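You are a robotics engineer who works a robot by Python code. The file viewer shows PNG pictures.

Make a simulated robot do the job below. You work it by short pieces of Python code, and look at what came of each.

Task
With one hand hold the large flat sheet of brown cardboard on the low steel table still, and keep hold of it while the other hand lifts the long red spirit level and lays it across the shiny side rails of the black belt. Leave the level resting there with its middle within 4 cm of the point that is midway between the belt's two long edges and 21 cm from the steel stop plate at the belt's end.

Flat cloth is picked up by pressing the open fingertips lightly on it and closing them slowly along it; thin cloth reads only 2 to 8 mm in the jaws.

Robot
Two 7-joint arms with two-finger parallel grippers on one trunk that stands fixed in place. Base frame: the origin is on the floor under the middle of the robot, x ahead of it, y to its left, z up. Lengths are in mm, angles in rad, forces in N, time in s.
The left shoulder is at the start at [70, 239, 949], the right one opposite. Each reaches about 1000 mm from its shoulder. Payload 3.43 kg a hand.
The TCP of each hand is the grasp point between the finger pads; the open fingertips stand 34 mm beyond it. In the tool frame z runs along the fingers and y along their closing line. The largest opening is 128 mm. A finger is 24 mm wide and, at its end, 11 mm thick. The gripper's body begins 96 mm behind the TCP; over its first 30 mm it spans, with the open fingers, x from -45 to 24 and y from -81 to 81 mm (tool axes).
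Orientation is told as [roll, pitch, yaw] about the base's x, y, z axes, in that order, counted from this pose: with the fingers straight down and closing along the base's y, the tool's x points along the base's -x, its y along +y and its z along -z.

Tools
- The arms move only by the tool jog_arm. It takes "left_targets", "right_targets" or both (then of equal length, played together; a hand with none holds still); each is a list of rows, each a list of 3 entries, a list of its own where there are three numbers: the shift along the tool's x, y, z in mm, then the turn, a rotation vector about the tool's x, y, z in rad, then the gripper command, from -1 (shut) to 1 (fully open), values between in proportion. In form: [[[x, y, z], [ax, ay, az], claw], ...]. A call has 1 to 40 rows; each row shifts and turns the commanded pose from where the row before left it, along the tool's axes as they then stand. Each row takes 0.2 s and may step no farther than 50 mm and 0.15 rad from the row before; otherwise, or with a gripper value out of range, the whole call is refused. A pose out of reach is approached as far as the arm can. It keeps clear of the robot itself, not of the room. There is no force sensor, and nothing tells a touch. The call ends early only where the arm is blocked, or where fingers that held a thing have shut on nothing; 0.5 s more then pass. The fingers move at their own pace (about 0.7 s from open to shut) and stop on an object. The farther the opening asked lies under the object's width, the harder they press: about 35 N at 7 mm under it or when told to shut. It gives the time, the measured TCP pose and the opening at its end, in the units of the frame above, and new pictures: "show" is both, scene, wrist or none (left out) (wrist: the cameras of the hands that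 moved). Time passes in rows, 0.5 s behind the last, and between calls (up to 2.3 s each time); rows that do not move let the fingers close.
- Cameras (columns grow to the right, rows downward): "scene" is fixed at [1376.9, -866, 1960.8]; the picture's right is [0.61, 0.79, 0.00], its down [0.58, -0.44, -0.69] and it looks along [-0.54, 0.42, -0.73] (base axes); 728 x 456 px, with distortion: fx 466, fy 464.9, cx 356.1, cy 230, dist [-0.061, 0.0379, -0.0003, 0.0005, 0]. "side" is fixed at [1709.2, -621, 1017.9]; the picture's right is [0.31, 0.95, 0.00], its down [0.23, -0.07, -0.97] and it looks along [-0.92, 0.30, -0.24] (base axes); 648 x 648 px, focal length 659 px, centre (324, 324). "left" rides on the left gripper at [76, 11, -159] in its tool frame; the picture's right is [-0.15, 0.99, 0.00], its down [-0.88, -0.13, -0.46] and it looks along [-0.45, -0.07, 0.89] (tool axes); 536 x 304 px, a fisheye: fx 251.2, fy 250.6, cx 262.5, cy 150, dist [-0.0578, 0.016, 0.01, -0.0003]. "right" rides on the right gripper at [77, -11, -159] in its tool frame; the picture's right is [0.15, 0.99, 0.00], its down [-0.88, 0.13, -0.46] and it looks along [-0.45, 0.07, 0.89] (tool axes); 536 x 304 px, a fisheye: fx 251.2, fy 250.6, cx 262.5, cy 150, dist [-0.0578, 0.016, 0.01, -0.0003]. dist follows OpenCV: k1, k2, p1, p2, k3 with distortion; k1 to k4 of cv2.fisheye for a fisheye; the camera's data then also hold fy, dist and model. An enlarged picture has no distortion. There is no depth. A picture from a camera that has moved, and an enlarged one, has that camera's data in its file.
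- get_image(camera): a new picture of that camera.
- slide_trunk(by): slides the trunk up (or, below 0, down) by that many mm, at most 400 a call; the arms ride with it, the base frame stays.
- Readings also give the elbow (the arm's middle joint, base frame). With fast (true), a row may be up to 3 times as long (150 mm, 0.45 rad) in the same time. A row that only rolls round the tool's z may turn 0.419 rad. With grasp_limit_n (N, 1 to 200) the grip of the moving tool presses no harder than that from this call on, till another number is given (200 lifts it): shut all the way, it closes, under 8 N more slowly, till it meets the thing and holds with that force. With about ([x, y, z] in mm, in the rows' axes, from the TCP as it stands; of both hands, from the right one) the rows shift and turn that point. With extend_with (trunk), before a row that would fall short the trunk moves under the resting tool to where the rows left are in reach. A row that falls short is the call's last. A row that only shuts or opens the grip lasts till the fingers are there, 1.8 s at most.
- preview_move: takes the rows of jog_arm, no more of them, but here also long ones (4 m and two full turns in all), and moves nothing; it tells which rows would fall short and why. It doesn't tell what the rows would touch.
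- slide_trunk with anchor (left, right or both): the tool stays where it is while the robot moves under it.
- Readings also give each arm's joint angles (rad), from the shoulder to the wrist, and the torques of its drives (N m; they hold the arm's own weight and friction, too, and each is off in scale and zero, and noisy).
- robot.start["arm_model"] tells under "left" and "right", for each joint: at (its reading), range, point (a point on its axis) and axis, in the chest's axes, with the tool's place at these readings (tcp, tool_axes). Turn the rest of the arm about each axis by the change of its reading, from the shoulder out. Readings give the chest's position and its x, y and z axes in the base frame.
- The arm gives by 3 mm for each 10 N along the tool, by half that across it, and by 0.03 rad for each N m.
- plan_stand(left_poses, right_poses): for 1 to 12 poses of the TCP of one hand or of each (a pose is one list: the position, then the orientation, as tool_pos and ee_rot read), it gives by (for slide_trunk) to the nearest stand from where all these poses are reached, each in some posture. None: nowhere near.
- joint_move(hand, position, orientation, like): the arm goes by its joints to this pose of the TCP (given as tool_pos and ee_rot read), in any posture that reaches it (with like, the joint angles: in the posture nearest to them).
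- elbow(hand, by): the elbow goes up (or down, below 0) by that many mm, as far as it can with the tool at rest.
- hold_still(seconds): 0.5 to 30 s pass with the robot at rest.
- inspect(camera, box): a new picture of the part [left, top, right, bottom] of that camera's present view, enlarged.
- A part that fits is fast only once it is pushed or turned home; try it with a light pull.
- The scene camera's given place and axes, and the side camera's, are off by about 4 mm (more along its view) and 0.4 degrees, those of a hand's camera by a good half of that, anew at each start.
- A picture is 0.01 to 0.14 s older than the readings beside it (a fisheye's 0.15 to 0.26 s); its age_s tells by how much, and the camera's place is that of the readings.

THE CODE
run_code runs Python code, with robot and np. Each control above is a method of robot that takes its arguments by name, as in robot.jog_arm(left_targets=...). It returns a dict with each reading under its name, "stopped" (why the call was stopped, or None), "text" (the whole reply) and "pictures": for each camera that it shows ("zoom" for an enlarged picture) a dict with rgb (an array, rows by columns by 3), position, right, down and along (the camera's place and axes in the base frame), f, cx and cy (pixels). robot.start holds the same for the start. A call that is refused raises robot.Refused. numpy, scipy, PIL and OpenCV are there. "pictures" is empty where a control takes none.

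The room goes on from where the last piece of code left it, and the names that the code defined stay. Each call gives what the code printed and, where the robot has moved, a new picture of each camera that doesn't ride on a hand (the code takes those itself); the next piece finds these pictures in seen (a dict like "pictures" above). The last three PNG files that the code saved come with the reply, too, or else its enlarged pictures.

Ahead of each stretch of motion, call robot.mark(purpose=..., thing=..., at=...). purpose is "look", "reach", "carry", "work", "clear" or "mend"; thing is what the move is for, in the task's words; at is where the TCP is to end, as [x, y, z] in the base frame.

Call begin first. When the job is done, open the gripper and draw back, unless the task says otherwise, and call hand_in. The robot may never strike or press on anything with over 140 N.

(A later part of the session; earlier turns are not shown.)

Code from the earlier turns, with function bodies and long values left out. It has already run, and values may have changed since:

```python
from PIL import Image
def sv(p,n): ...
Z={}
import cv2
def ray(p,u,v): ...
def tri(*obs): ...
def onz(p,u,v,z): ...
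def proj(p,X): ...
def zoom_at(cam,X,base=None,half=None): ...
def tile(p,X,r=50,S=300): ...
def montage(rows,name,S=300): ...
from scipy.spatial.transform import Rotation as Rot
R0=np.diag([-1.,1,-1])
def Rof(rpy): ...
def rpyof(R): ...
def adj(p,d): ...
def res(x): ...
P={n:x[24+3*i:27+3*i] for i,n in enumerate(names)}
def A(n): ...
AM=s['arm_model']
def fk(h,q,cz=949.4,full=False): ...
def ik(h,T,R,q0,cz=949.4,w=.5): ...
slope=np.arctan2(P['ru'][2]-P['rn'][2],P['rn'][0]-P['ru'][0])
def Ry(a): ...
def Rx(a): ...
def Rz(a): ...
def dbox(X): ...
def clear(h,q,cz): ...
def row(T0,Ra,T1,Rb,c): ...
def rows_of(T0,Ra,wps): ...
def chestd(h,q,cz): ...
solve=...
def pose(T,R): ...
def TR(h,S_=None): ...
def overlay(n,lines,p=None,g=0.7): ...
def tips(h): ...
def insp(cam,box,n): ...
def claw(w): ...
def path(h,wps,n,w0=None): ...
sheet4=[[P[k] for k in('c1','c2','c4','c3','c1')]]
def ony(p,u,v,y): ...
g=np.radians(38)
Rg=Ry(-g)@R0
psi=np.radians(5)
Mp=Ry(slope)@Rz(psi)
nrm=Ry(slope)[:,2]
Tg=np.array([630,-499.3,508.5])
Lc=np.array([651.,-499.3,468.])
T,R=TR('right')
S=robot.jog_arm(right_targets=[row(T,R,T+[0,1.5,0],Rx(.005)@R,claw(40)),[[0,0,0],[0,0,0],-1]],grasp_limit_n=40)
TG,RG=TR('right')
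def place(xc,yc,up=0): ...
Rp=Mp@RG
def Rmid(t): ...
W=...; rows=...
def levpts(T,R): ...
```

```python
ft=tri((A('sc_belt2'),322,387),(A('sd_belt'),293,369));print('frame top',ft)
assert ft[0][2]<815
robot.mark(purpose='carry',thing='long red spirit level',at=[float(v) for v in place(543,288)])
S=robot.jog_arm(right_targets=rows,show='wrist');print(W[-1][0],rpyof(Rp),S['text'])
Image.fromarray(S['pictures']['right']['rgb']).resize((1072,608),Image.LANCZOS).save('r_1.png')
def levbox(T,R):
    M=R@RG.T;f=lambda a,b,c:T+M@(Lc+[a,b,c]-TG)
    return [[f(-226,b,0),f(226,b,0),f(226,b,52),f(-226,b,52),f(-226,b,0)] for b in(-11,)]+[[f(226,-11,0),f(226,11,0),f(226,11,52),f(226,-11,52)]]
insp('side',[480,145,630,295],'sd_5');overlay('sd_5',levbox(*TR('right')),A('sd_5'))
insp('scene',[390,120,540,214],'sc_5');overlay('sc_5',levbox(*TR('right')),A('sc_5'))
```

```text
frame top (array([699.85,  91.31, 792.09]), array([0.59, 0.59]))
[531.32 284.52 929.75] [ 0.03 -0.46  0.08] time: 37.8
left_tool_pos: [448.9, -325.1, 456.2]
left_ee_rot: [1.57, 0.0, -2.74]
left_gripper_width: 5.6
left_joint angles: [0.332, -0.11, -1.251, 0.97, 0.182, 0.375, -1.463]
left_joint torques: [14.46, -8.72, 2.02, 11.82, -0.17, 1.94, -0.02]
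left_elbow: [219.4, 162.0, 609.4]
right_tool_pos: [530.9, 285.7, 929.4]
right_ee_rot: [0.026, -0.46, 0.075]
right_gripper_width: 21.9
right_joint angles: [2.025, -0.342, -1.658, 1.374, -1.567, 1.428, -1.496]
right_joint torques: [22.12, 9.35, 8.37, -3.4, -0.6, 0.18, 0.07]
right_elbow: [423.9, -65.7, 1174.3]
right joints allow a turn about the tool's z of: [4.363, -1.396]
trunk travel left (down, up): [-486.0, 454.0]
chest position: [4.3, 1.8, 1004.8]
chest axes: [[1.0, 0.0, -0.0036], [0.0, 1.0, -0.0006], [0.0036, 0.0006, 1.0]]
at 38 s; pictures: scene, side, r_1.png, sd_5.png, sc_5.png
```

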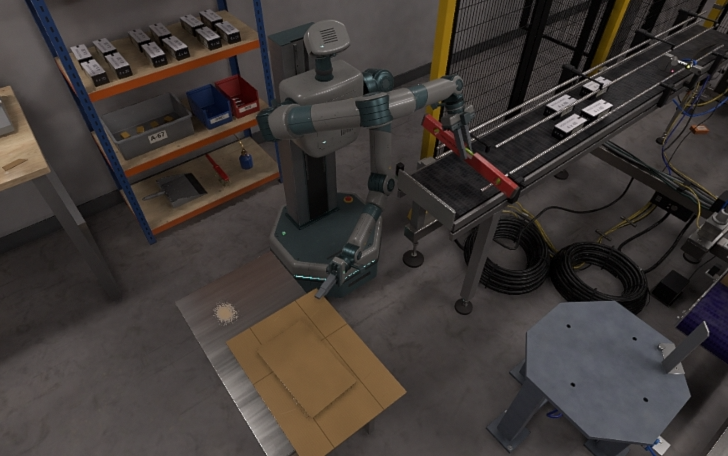

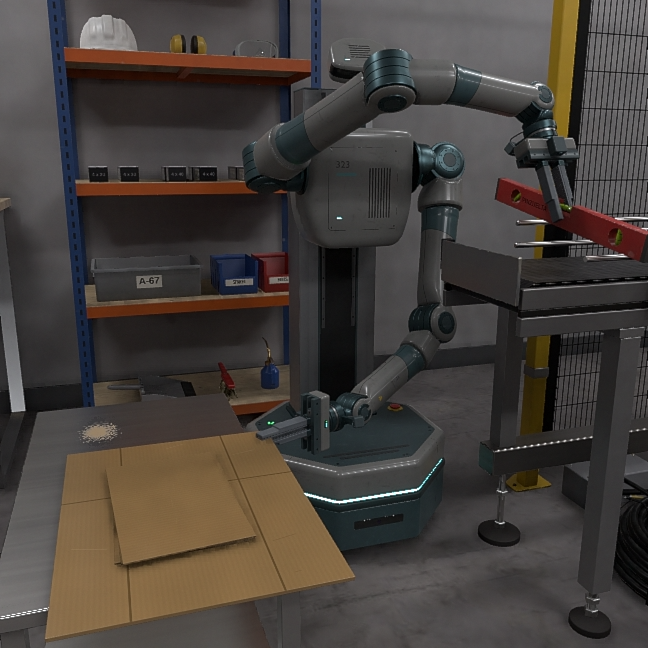

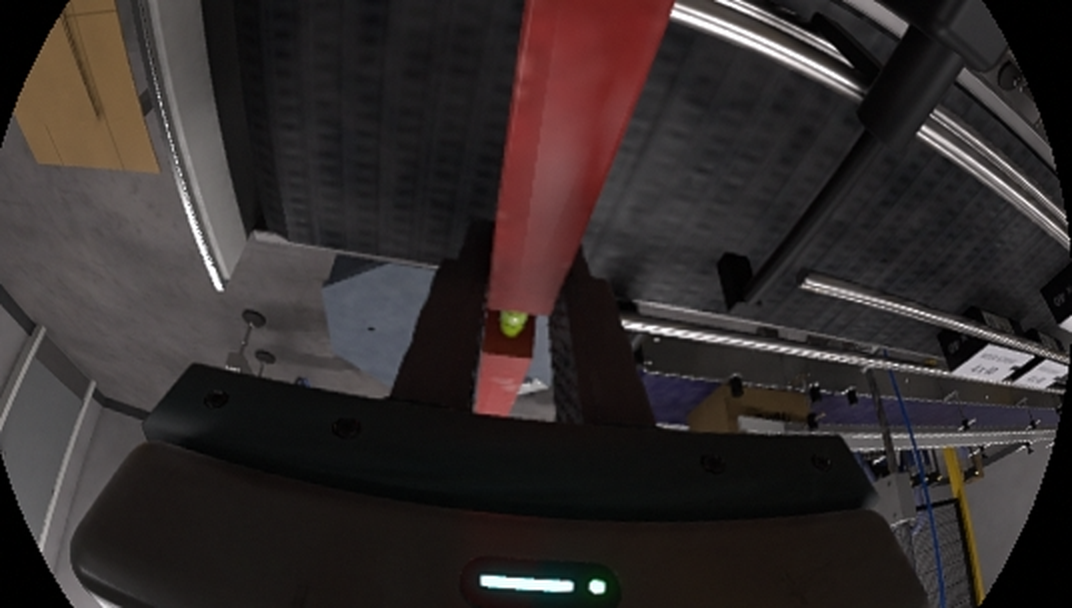

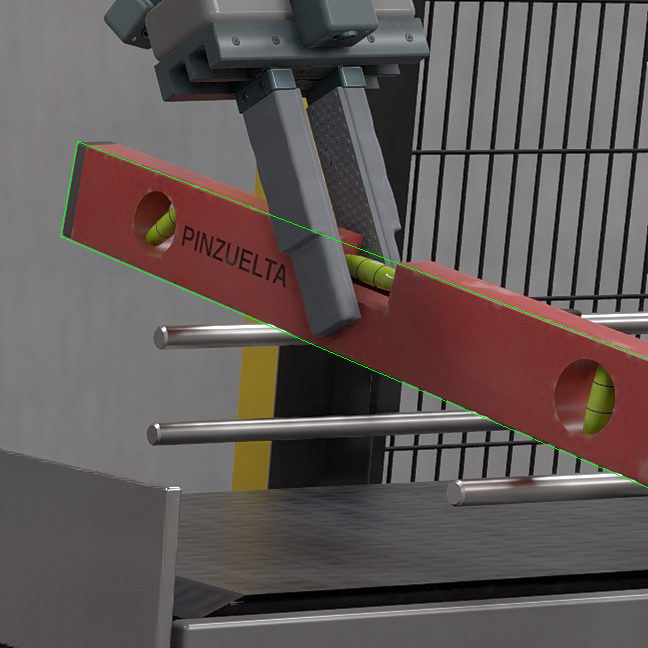

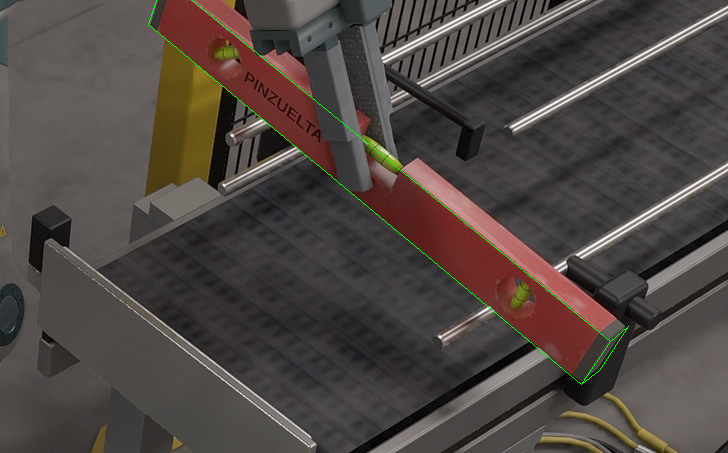

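```python
def gaps():
    T,R=TR('right');M=R@RG.T;c=T+M@(Lc-TG);out=[]
    for k in('ru','rn'):
        for b in(-11,11):
            p=c+b*M[:,1];t=(P[k][0]-p[0])/M[0,0];X=np.array([P[k][0],(p+t*M[:,0])[1],P[k][2]])
            out.append((k,round(X[1],1),round((c-X)@M[:,2]-6,2)))
    return c+26*M[:,2],out
print(gaps())
Te=place(544,290,-0.7)
rows,W=path('right',[(place(544,289.5,6),Rp,0),(Te,Rp,0)],5,w0=0)
pv=robot.preview_move(right_targets=rows)['text'];print(pv);assert pv.startswith('every')
robot.mark(purpose='carry',thing='long red spirit level',at=[float(v) for v in Te])
S=robot.jog_arm(right_targets=rows);print(Te,S['text']);print(gaps())
insp('side',[498,160,648,310],'sd_5');overlay('sd_5',levbox(*TR('right')),A('sd_5'))
insp('side',[540,190,648,298],'sd_6')
insp('scene',[410,125,531,201],'sc_5')
```

```text
(array([547.92, 287.18, 911.26]), [('ru', np.float64(266.3), np.float64(17.07)), ('ru', np.float64(288.4), np.float64(17.08)), ('rn', np.float64(287.1), np.float64(17.38)), ('rn', np.float64(309.1), np.float64(17.39))])
max step 6.4 0.001
every row is in reach
[532.32 288.52 910.84] time: 39.1
left_tool_pos: [448.9, -325.0, 456.1]
left_ee_rot: [1.57, 0.0, -2.74]
left_gripper_width: 5.6
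left_joint angles: [0.333, -0.11, -1.251, 0.97, 0.182, 0.377, -1.461]
left_joint torques: [14.15, -8.97, 2.31, 12.29, -0.15, 1.73, -0.13]
left_elbow: [221.5, 158.4, 611.2]
right_tool_pos: [532.9, 287.6, 911.9]
right_ee_rot: [0.023, -0.458, 0.077]
right_gripper_width: 21.9
right_joint angles: [2.0, -0.351, -1.682, 1.374, -1.587, 1.41, -1.485]
right_joint torques: [21.32, 7.53, 7.94, -2.55, -0.34, 0.09, 0.12]
right_elbow: [425.5, -61.7, 1165.5]
right joints allow a turn about the tool's z of: [4.538, -1.396]
trunk travel left (down, up): [-486.0, 454.0]
chest position: [4.3, 1.8, 1004.9]
chest axes: [[1.0, 0.0, -0.0035], [0.0, 1.0, -0.0006], [0.0035, 0.0006, 1.0]]
(array([549.88, 289.04, 893.73]), [('ru', np.float64(267.9), np.float64(0.56)), ('ru', np.float64(290.0), np.float64(0.51)), ('rn', np.float64(288.7), np.float64(0.39)), ('rn', np.float64(310.8), np.float64(0.33))])
at 39 s; pictures: scene, side, sd_5.png, sd_6.png, sc_5.png
```

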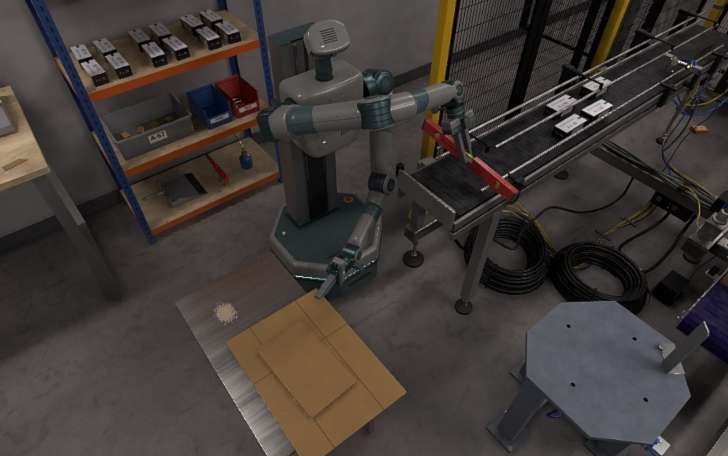

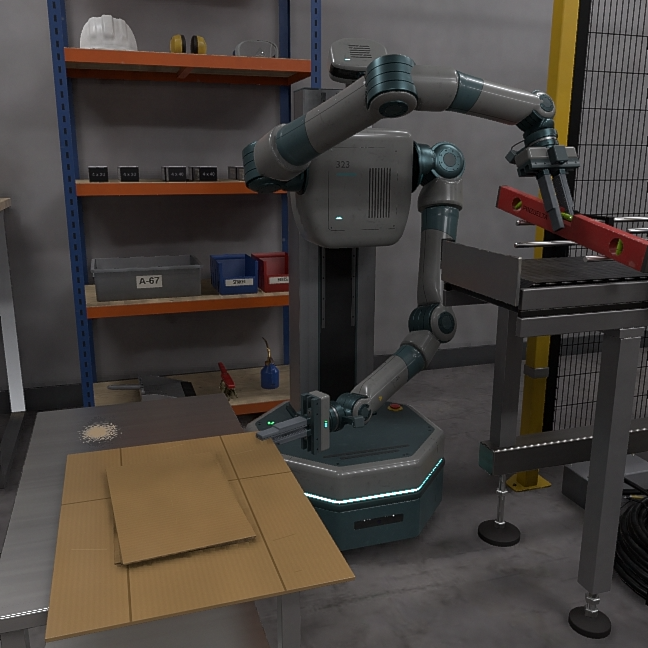

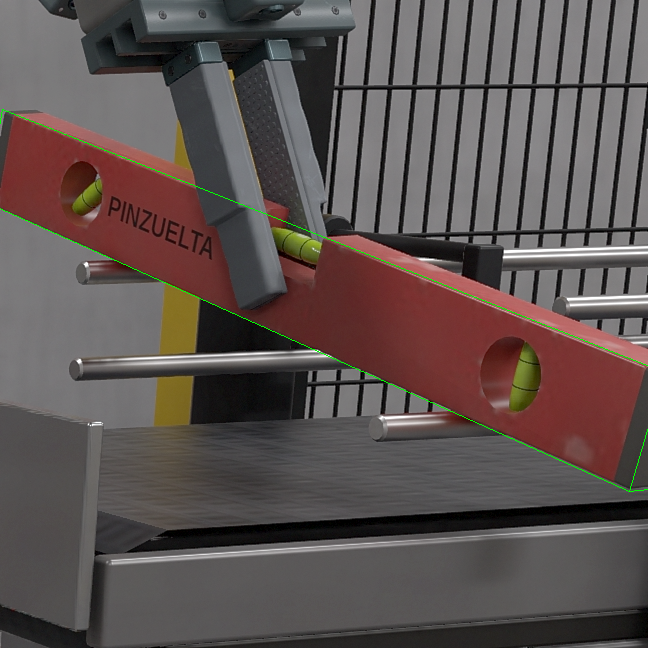

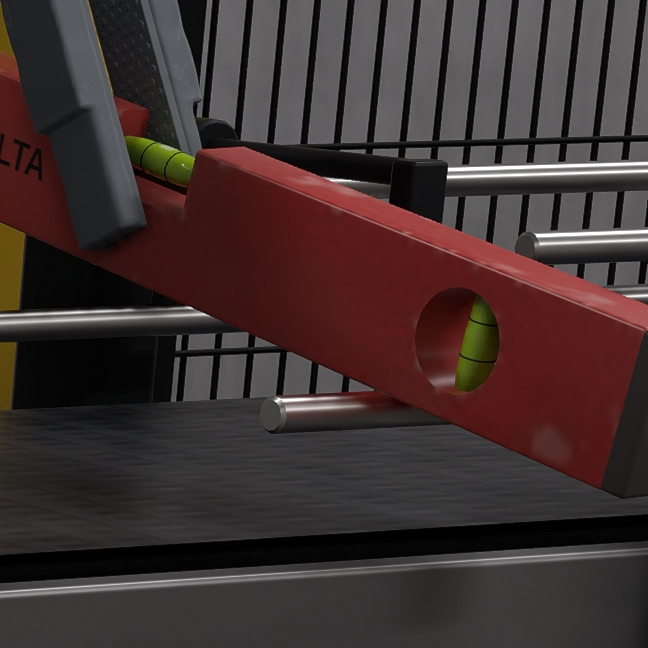

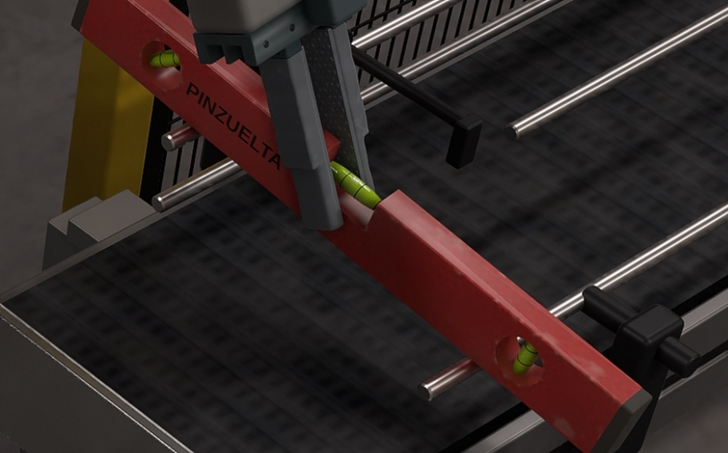

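```python
LB=levbox(*TR('right'));T,R=TR('right')
robot.mark(purpose='clear',thing='long red spirit level',at=[float(v) for v in T])
S=robot.jog_arm(right_targets=[row(T,R,T+[0,0,-0.8],R,-1),[[0,0,0],[0,0,0],claw(52)]]);print(S['text'])
insp('side',[498,160,648,310],'sd_7');overlay('sd_7',LB,A('sd_7'))
insp('scene',[410,125,531,201],'sc_7')
```

```text
time: 39.8
left_tool_pos: [448.9, -325.1, 456.1]
left_ee_rot: [1.571, 0.0, -2.74]
left_gripper_width: 5.6
left_joint angles: [0.333, -0.11, -1.251, 0.969, 0.182, 0.377, -1.461]
left_joint torques: [14.24, -8.87, 2.25, 12.37, -0.15, 1.76, -0.08]
left_elbow: [221.5, 158.4, 611.2]
right_tool_pos: [532.6, 288.3, 909.5]
right_ee_rot: [0.023, -0.458, 0.079]
right_gripper_width: 51.8
right_joint angles: [1.998, -0.353, -1.682, 1.374, -1.588, 1.408, -1.484]
right_joint torques: [19.93, 7.2, 7.69, -3.37, -0.23, 0.15, 0.07]
right_elbow: [426.5, -60.4, 1163.3]
right joints allow a turn about the tool's z of: [4.538, -1.396]
trunk travel left (down, up): [-486.0, 454.0]
chest position: [4.0, 1.7, 1004.8]
chest axes: [[1.0, 0.0, -0.0033], [0.0, 1.0, -0.0005], [0.0033, 0.0005, 1.0]]
at 40 s; pictures: scene, side, sd_7.png, sc_7.png
```

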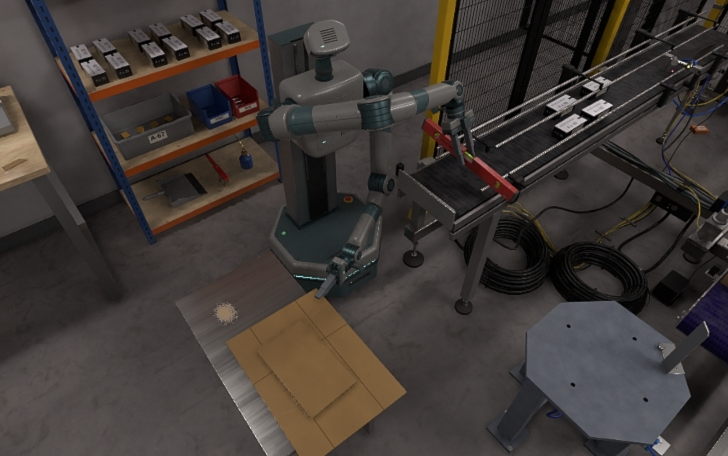

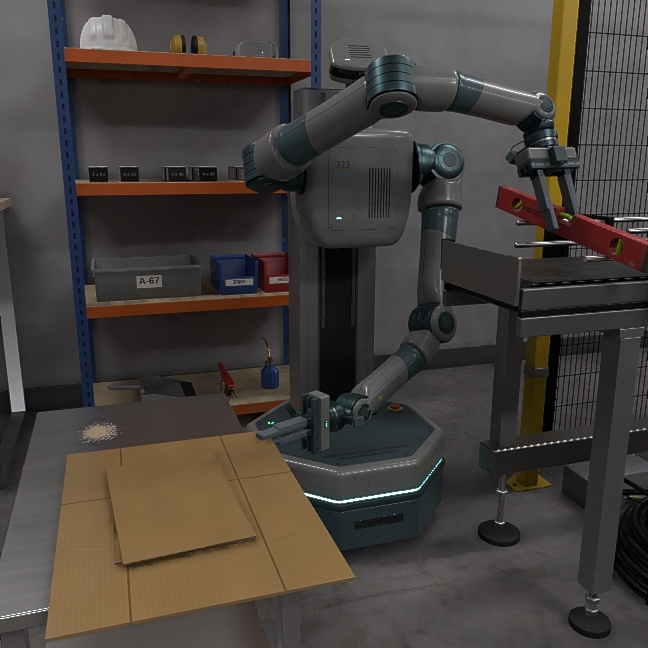

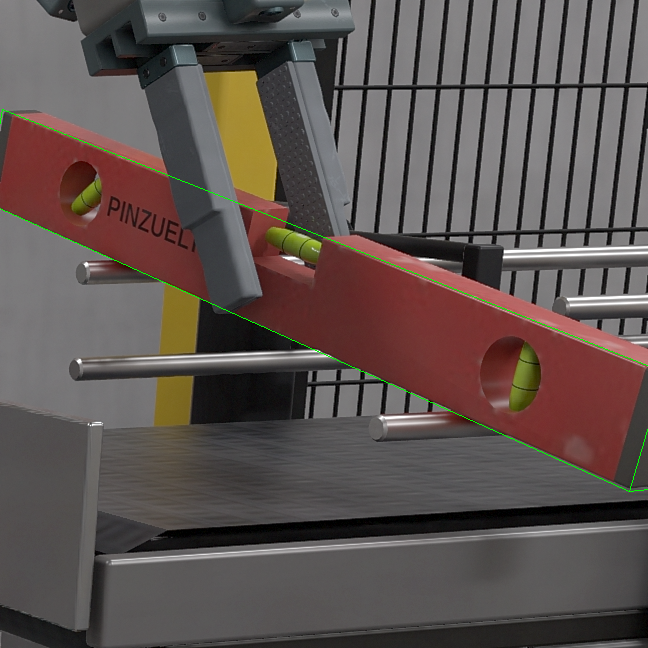

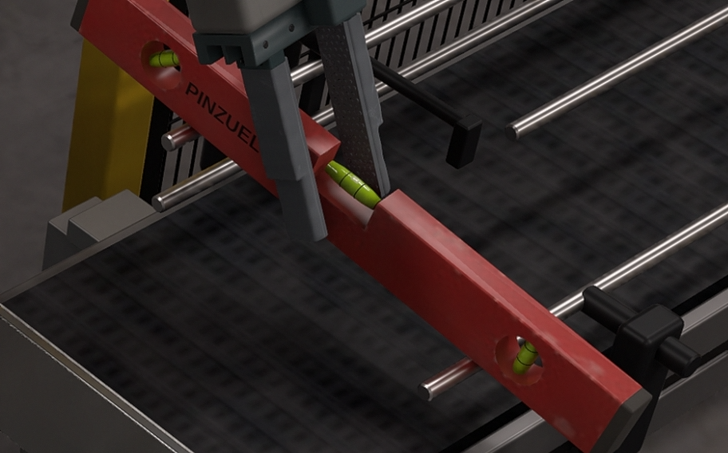

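```python
T,R=TR('right');Te=T+[5,-130,135]
rows,W=path('right',[(T+[3,-1,45],Rx(.06)@R,80),(T+[5,-8,90],Rx(.12)@R,92),(Te,Rx(.2)@R,100)],9)
pv=robot.preview_move(right_targets=rows)['text'];print(pv);assert pv.startswith('every')
robot.mark(purpose='clear',thing='long red spirit level',at=[float(v) for v in Te])
S=robot.jog_arm(right_targets=rows);print(S['text'])
insp('side',[498,160,648,310],'sd_8');overlay('sd_8',LB,A('sd_8'))
insp('scene',[390,115,540,209],'sc_8')
```

```text
max step 38.2 0.05
every row is in reach
time: 42.8
left_tool_pos: [448.7, -325.3, 456.0]
left_ee_rot: [1.571, 0.0, -2.74]
left_gripper_width: 5.6
left_joint angles: [0.332, -0.112, -1.251, 0.965, 0.182, 0.38, -1.463]
left_joint torques: [14.48, -9.6, 2.31, 11.18, -0.17, 1.59, -0.13]
left_elbow: [217.8, 160.2, 609.6]
right_tool_pos: [536.2, 159.3, 1043.7]
right_ee_rot: [0.248, -0.466, -0.02]
right_gripper_width: 99.7
right_joint angles: [2.11, 0.063, -1.506, 1.719, -1.518, 1.393, -1.459]
right_joint torques: [21.47, 4.12, 8.4, -4.06, -0.13, -0.04, 0.07]
right_elbow: [437.5, -233.8, 1231.3]
right joints allow a turn about the tool's z of: [4.538, -1.396]
trunk travel left (down, up): [-486.0, 454.0]
chest position: [2.1, -0.8, 1006.5]
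chest axes: [[1.0, 0.0, -0.0033], [0.0, 1.0, 0.0002], [0.0033, -0.0002, 1.0]]
at 43 s; pictures: scene, side, sd_8.png, sc_8.png
```

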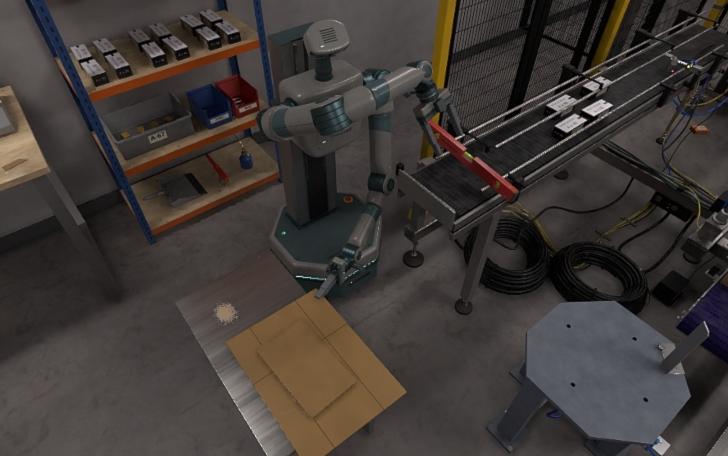

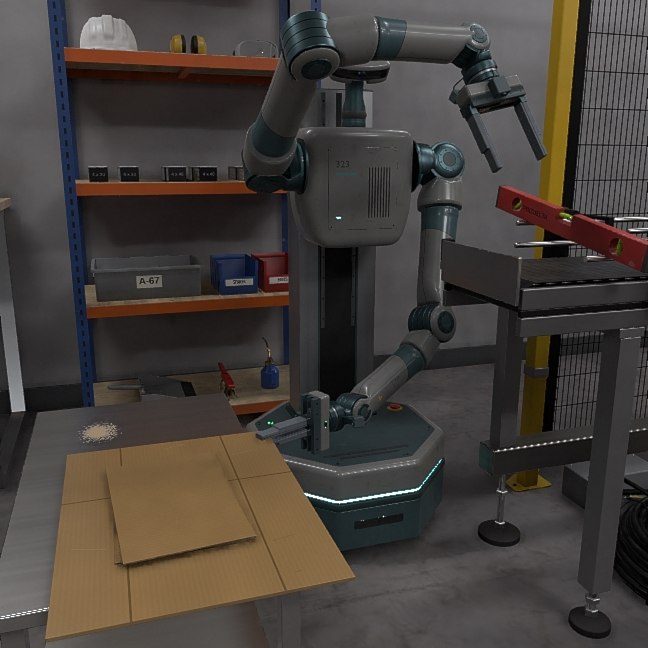

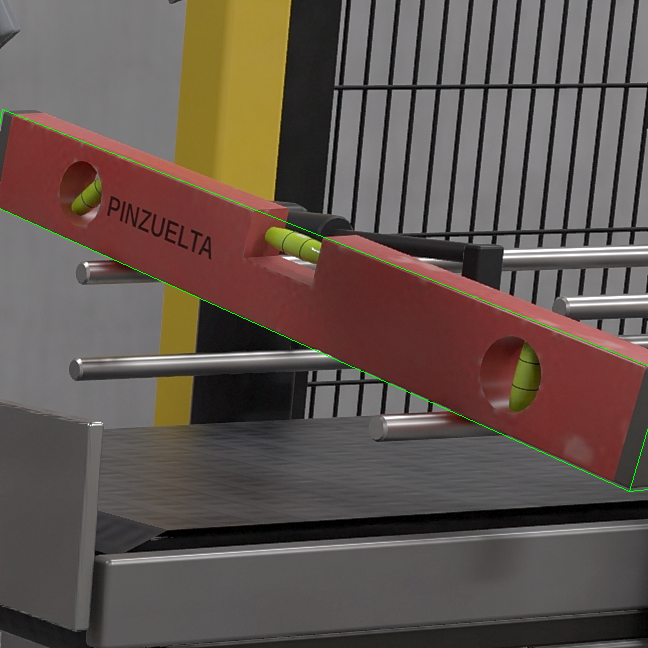

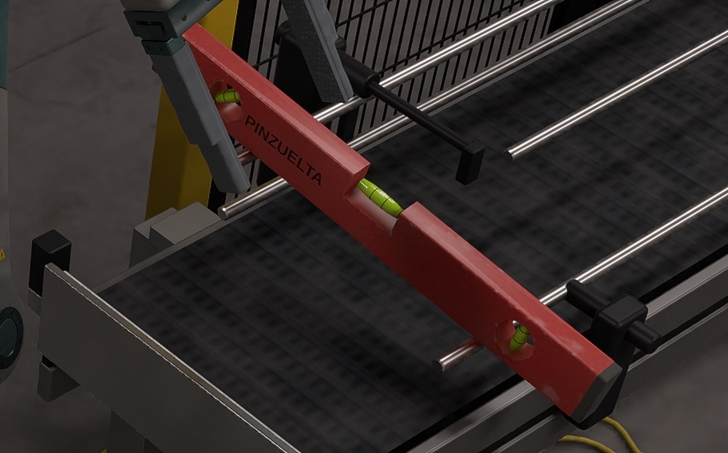

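```python
T,R=TR('left');Te=np.array([365,-255,458.]);czf=1005;rg=np.array(AM['left']['range']);ms=[]
for q3 in(-1.0,-1.25,-1.5,-1.7):
    q=solve(Te);c=clear('left',q,czf);ms.append(min(c[:2]));print(q3,fk('left',q,czf,True)[2][3],c)
rows,W=path('left',[(T-45*R[:,2],R,70),(Te,R,80)],6,w0=50)
rows=[[[0,0,0],[0,0,0],claw(50)]]+rows
pv=robot.preview_move(left_targets=rows)['text'];print(pv)
if pv.startswith('every') and min(ms[:3])>80:
    robot.mark(purpose='clear',thing='large flat sheet of brown cardboard',at=[float(v) for v in Te])
    S=robot.jog_arm(left_targets=rows);print(S['text'])
    insp('side',[30,320,358,648],'sd_3');overlay('sd_3',sheet4,A('sd_3'))
    insp('side',[498,160,648,310],'sd_9');overlay('sd_9',LB,A('sd_9'))
    insp('scene',[390,115,540,209],'sc_9')
    v=tri((A('sd_9'),296,244),(A('sc_9'),380,197));tgt=np.array([(P['pn'][0]+P['pf'][0])/2,P['pn'][1]+3+210])
    print('vial',v,'target',tgt,'off',np.linalg.norm(v[0][:2]-tgt))
    gray=lambda n:Z[n]['rgb'][320:430,460:570].astype('float32').mean(2)
    print('shift since release px',cv2.phaseCorrelate(gray('sd_7'),gray('sd_9')))
```

```text
-1.0 [ 97.74 226.1  576.82] [192, 191, 61]
-1.25 [150.11 251.33 583.46] [134, 134, 61]
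-1.5 [203.79 262.32 597.82] [84, 84, 61]
-1.7 [245.73 261.03 614.03] [62, 62, 61]
max step 32.7 0.0
every row is in reach
time: 45.6
left_tool_pos: [364.8, -253.2, 460.0]
left_ee_rot: [1.572, 0.001, -2.739]
left_gripper_width: 79.2
left_joint angles: [0.138, 0.096, -1.206, 1.33, 0.12, 0.279, -1.529]
left_joint torques: [10.29, -5.6, 1.1, 11.62, -0.26, 1.55, -0.06]
left_elbow: [139.3, 249.0, 586.7]
right_tool_pos: [537.3, 159.8, 1042.2]
right_ee_rot: [0.248, -0.466, -0.02]
right_gripper_width: 99.7
right_joint angles: [2.11, 0.061, -1.506, 1.717, -1.518, 1.393, -1.459]
right_joint torques: [20.84, 4.77, 8.47, -3.62, -0.12, -0.05, 0.04]
right_elbow: [437.8, -232.3, 1228.4]
left joints allow a turn about the tool's z of: [2.443, -5.236]
trunk travel left (down, up): [-486.0, 454.0]
chest position: [1.8, -0.5, 1006.5]
chest axes: [[1.0, 0.0, -0.0029], [0.0, 1.0, -0.0001], [0.0029, 0.0001, 1.0]]
vial (array([552.54, 287.21, 908.95]), array([0.62, 0.62])) target [550.66 296.4 ] off 9.383220344198925
shift since release px ((0.005756986193830471, -0.009698871922289243), 0.9797762139638265)
at 46 s; pictures: scene, side, sd_3.png, sd_9.png, sc_9.png
```

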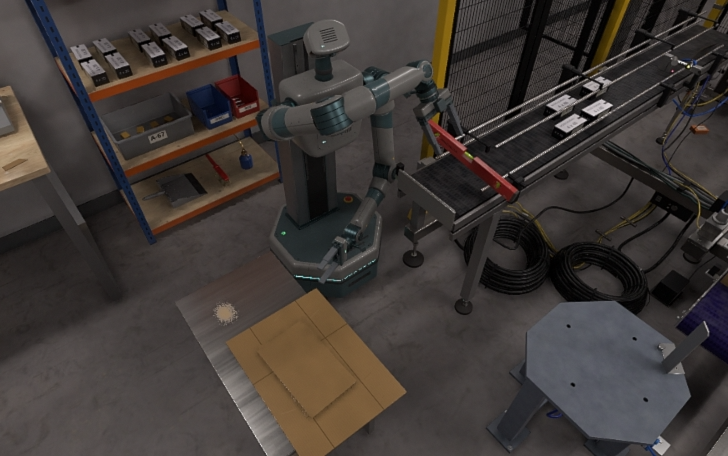

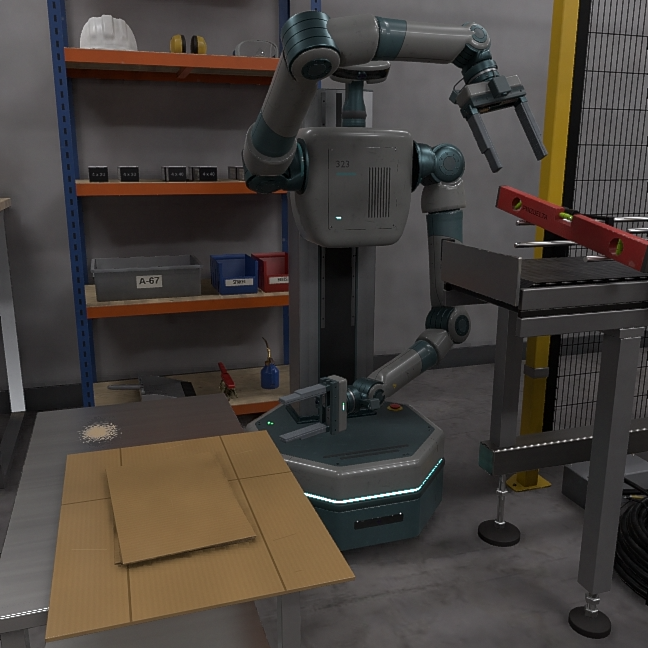

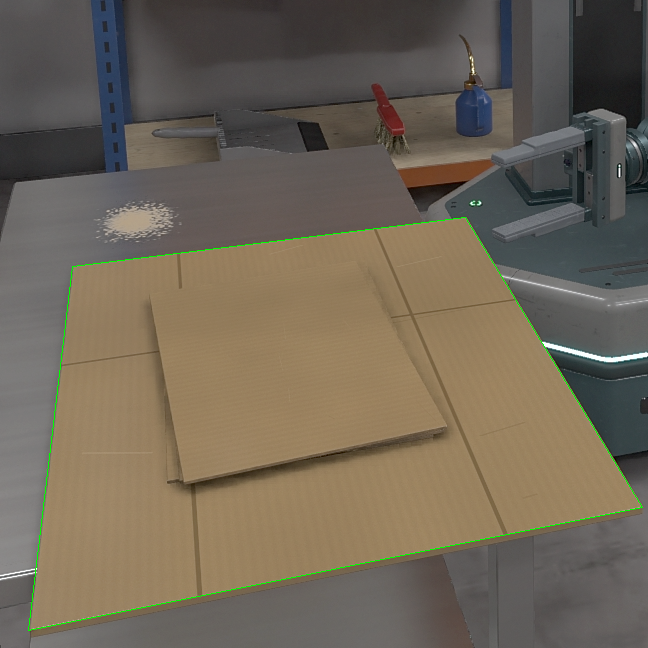

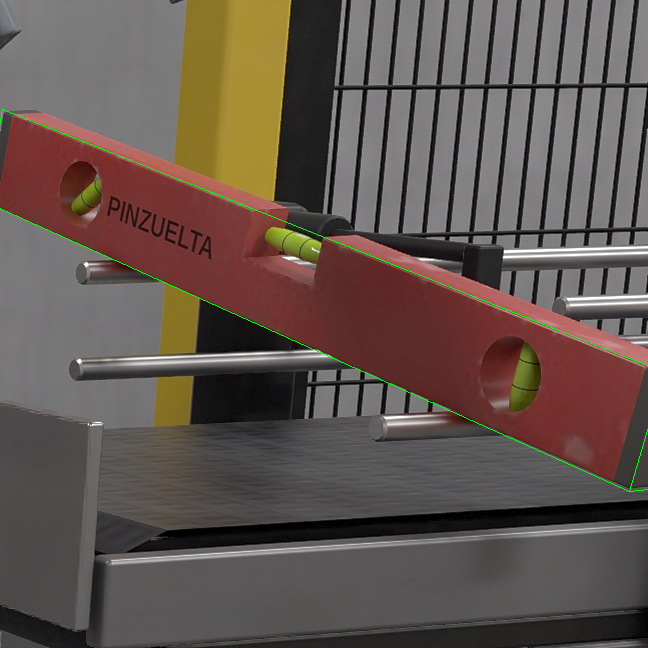

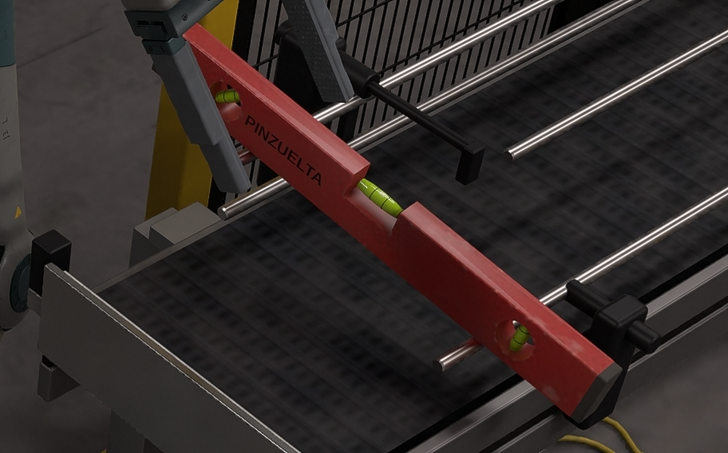

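Request:
hand_in()

```text
Handed in.
```

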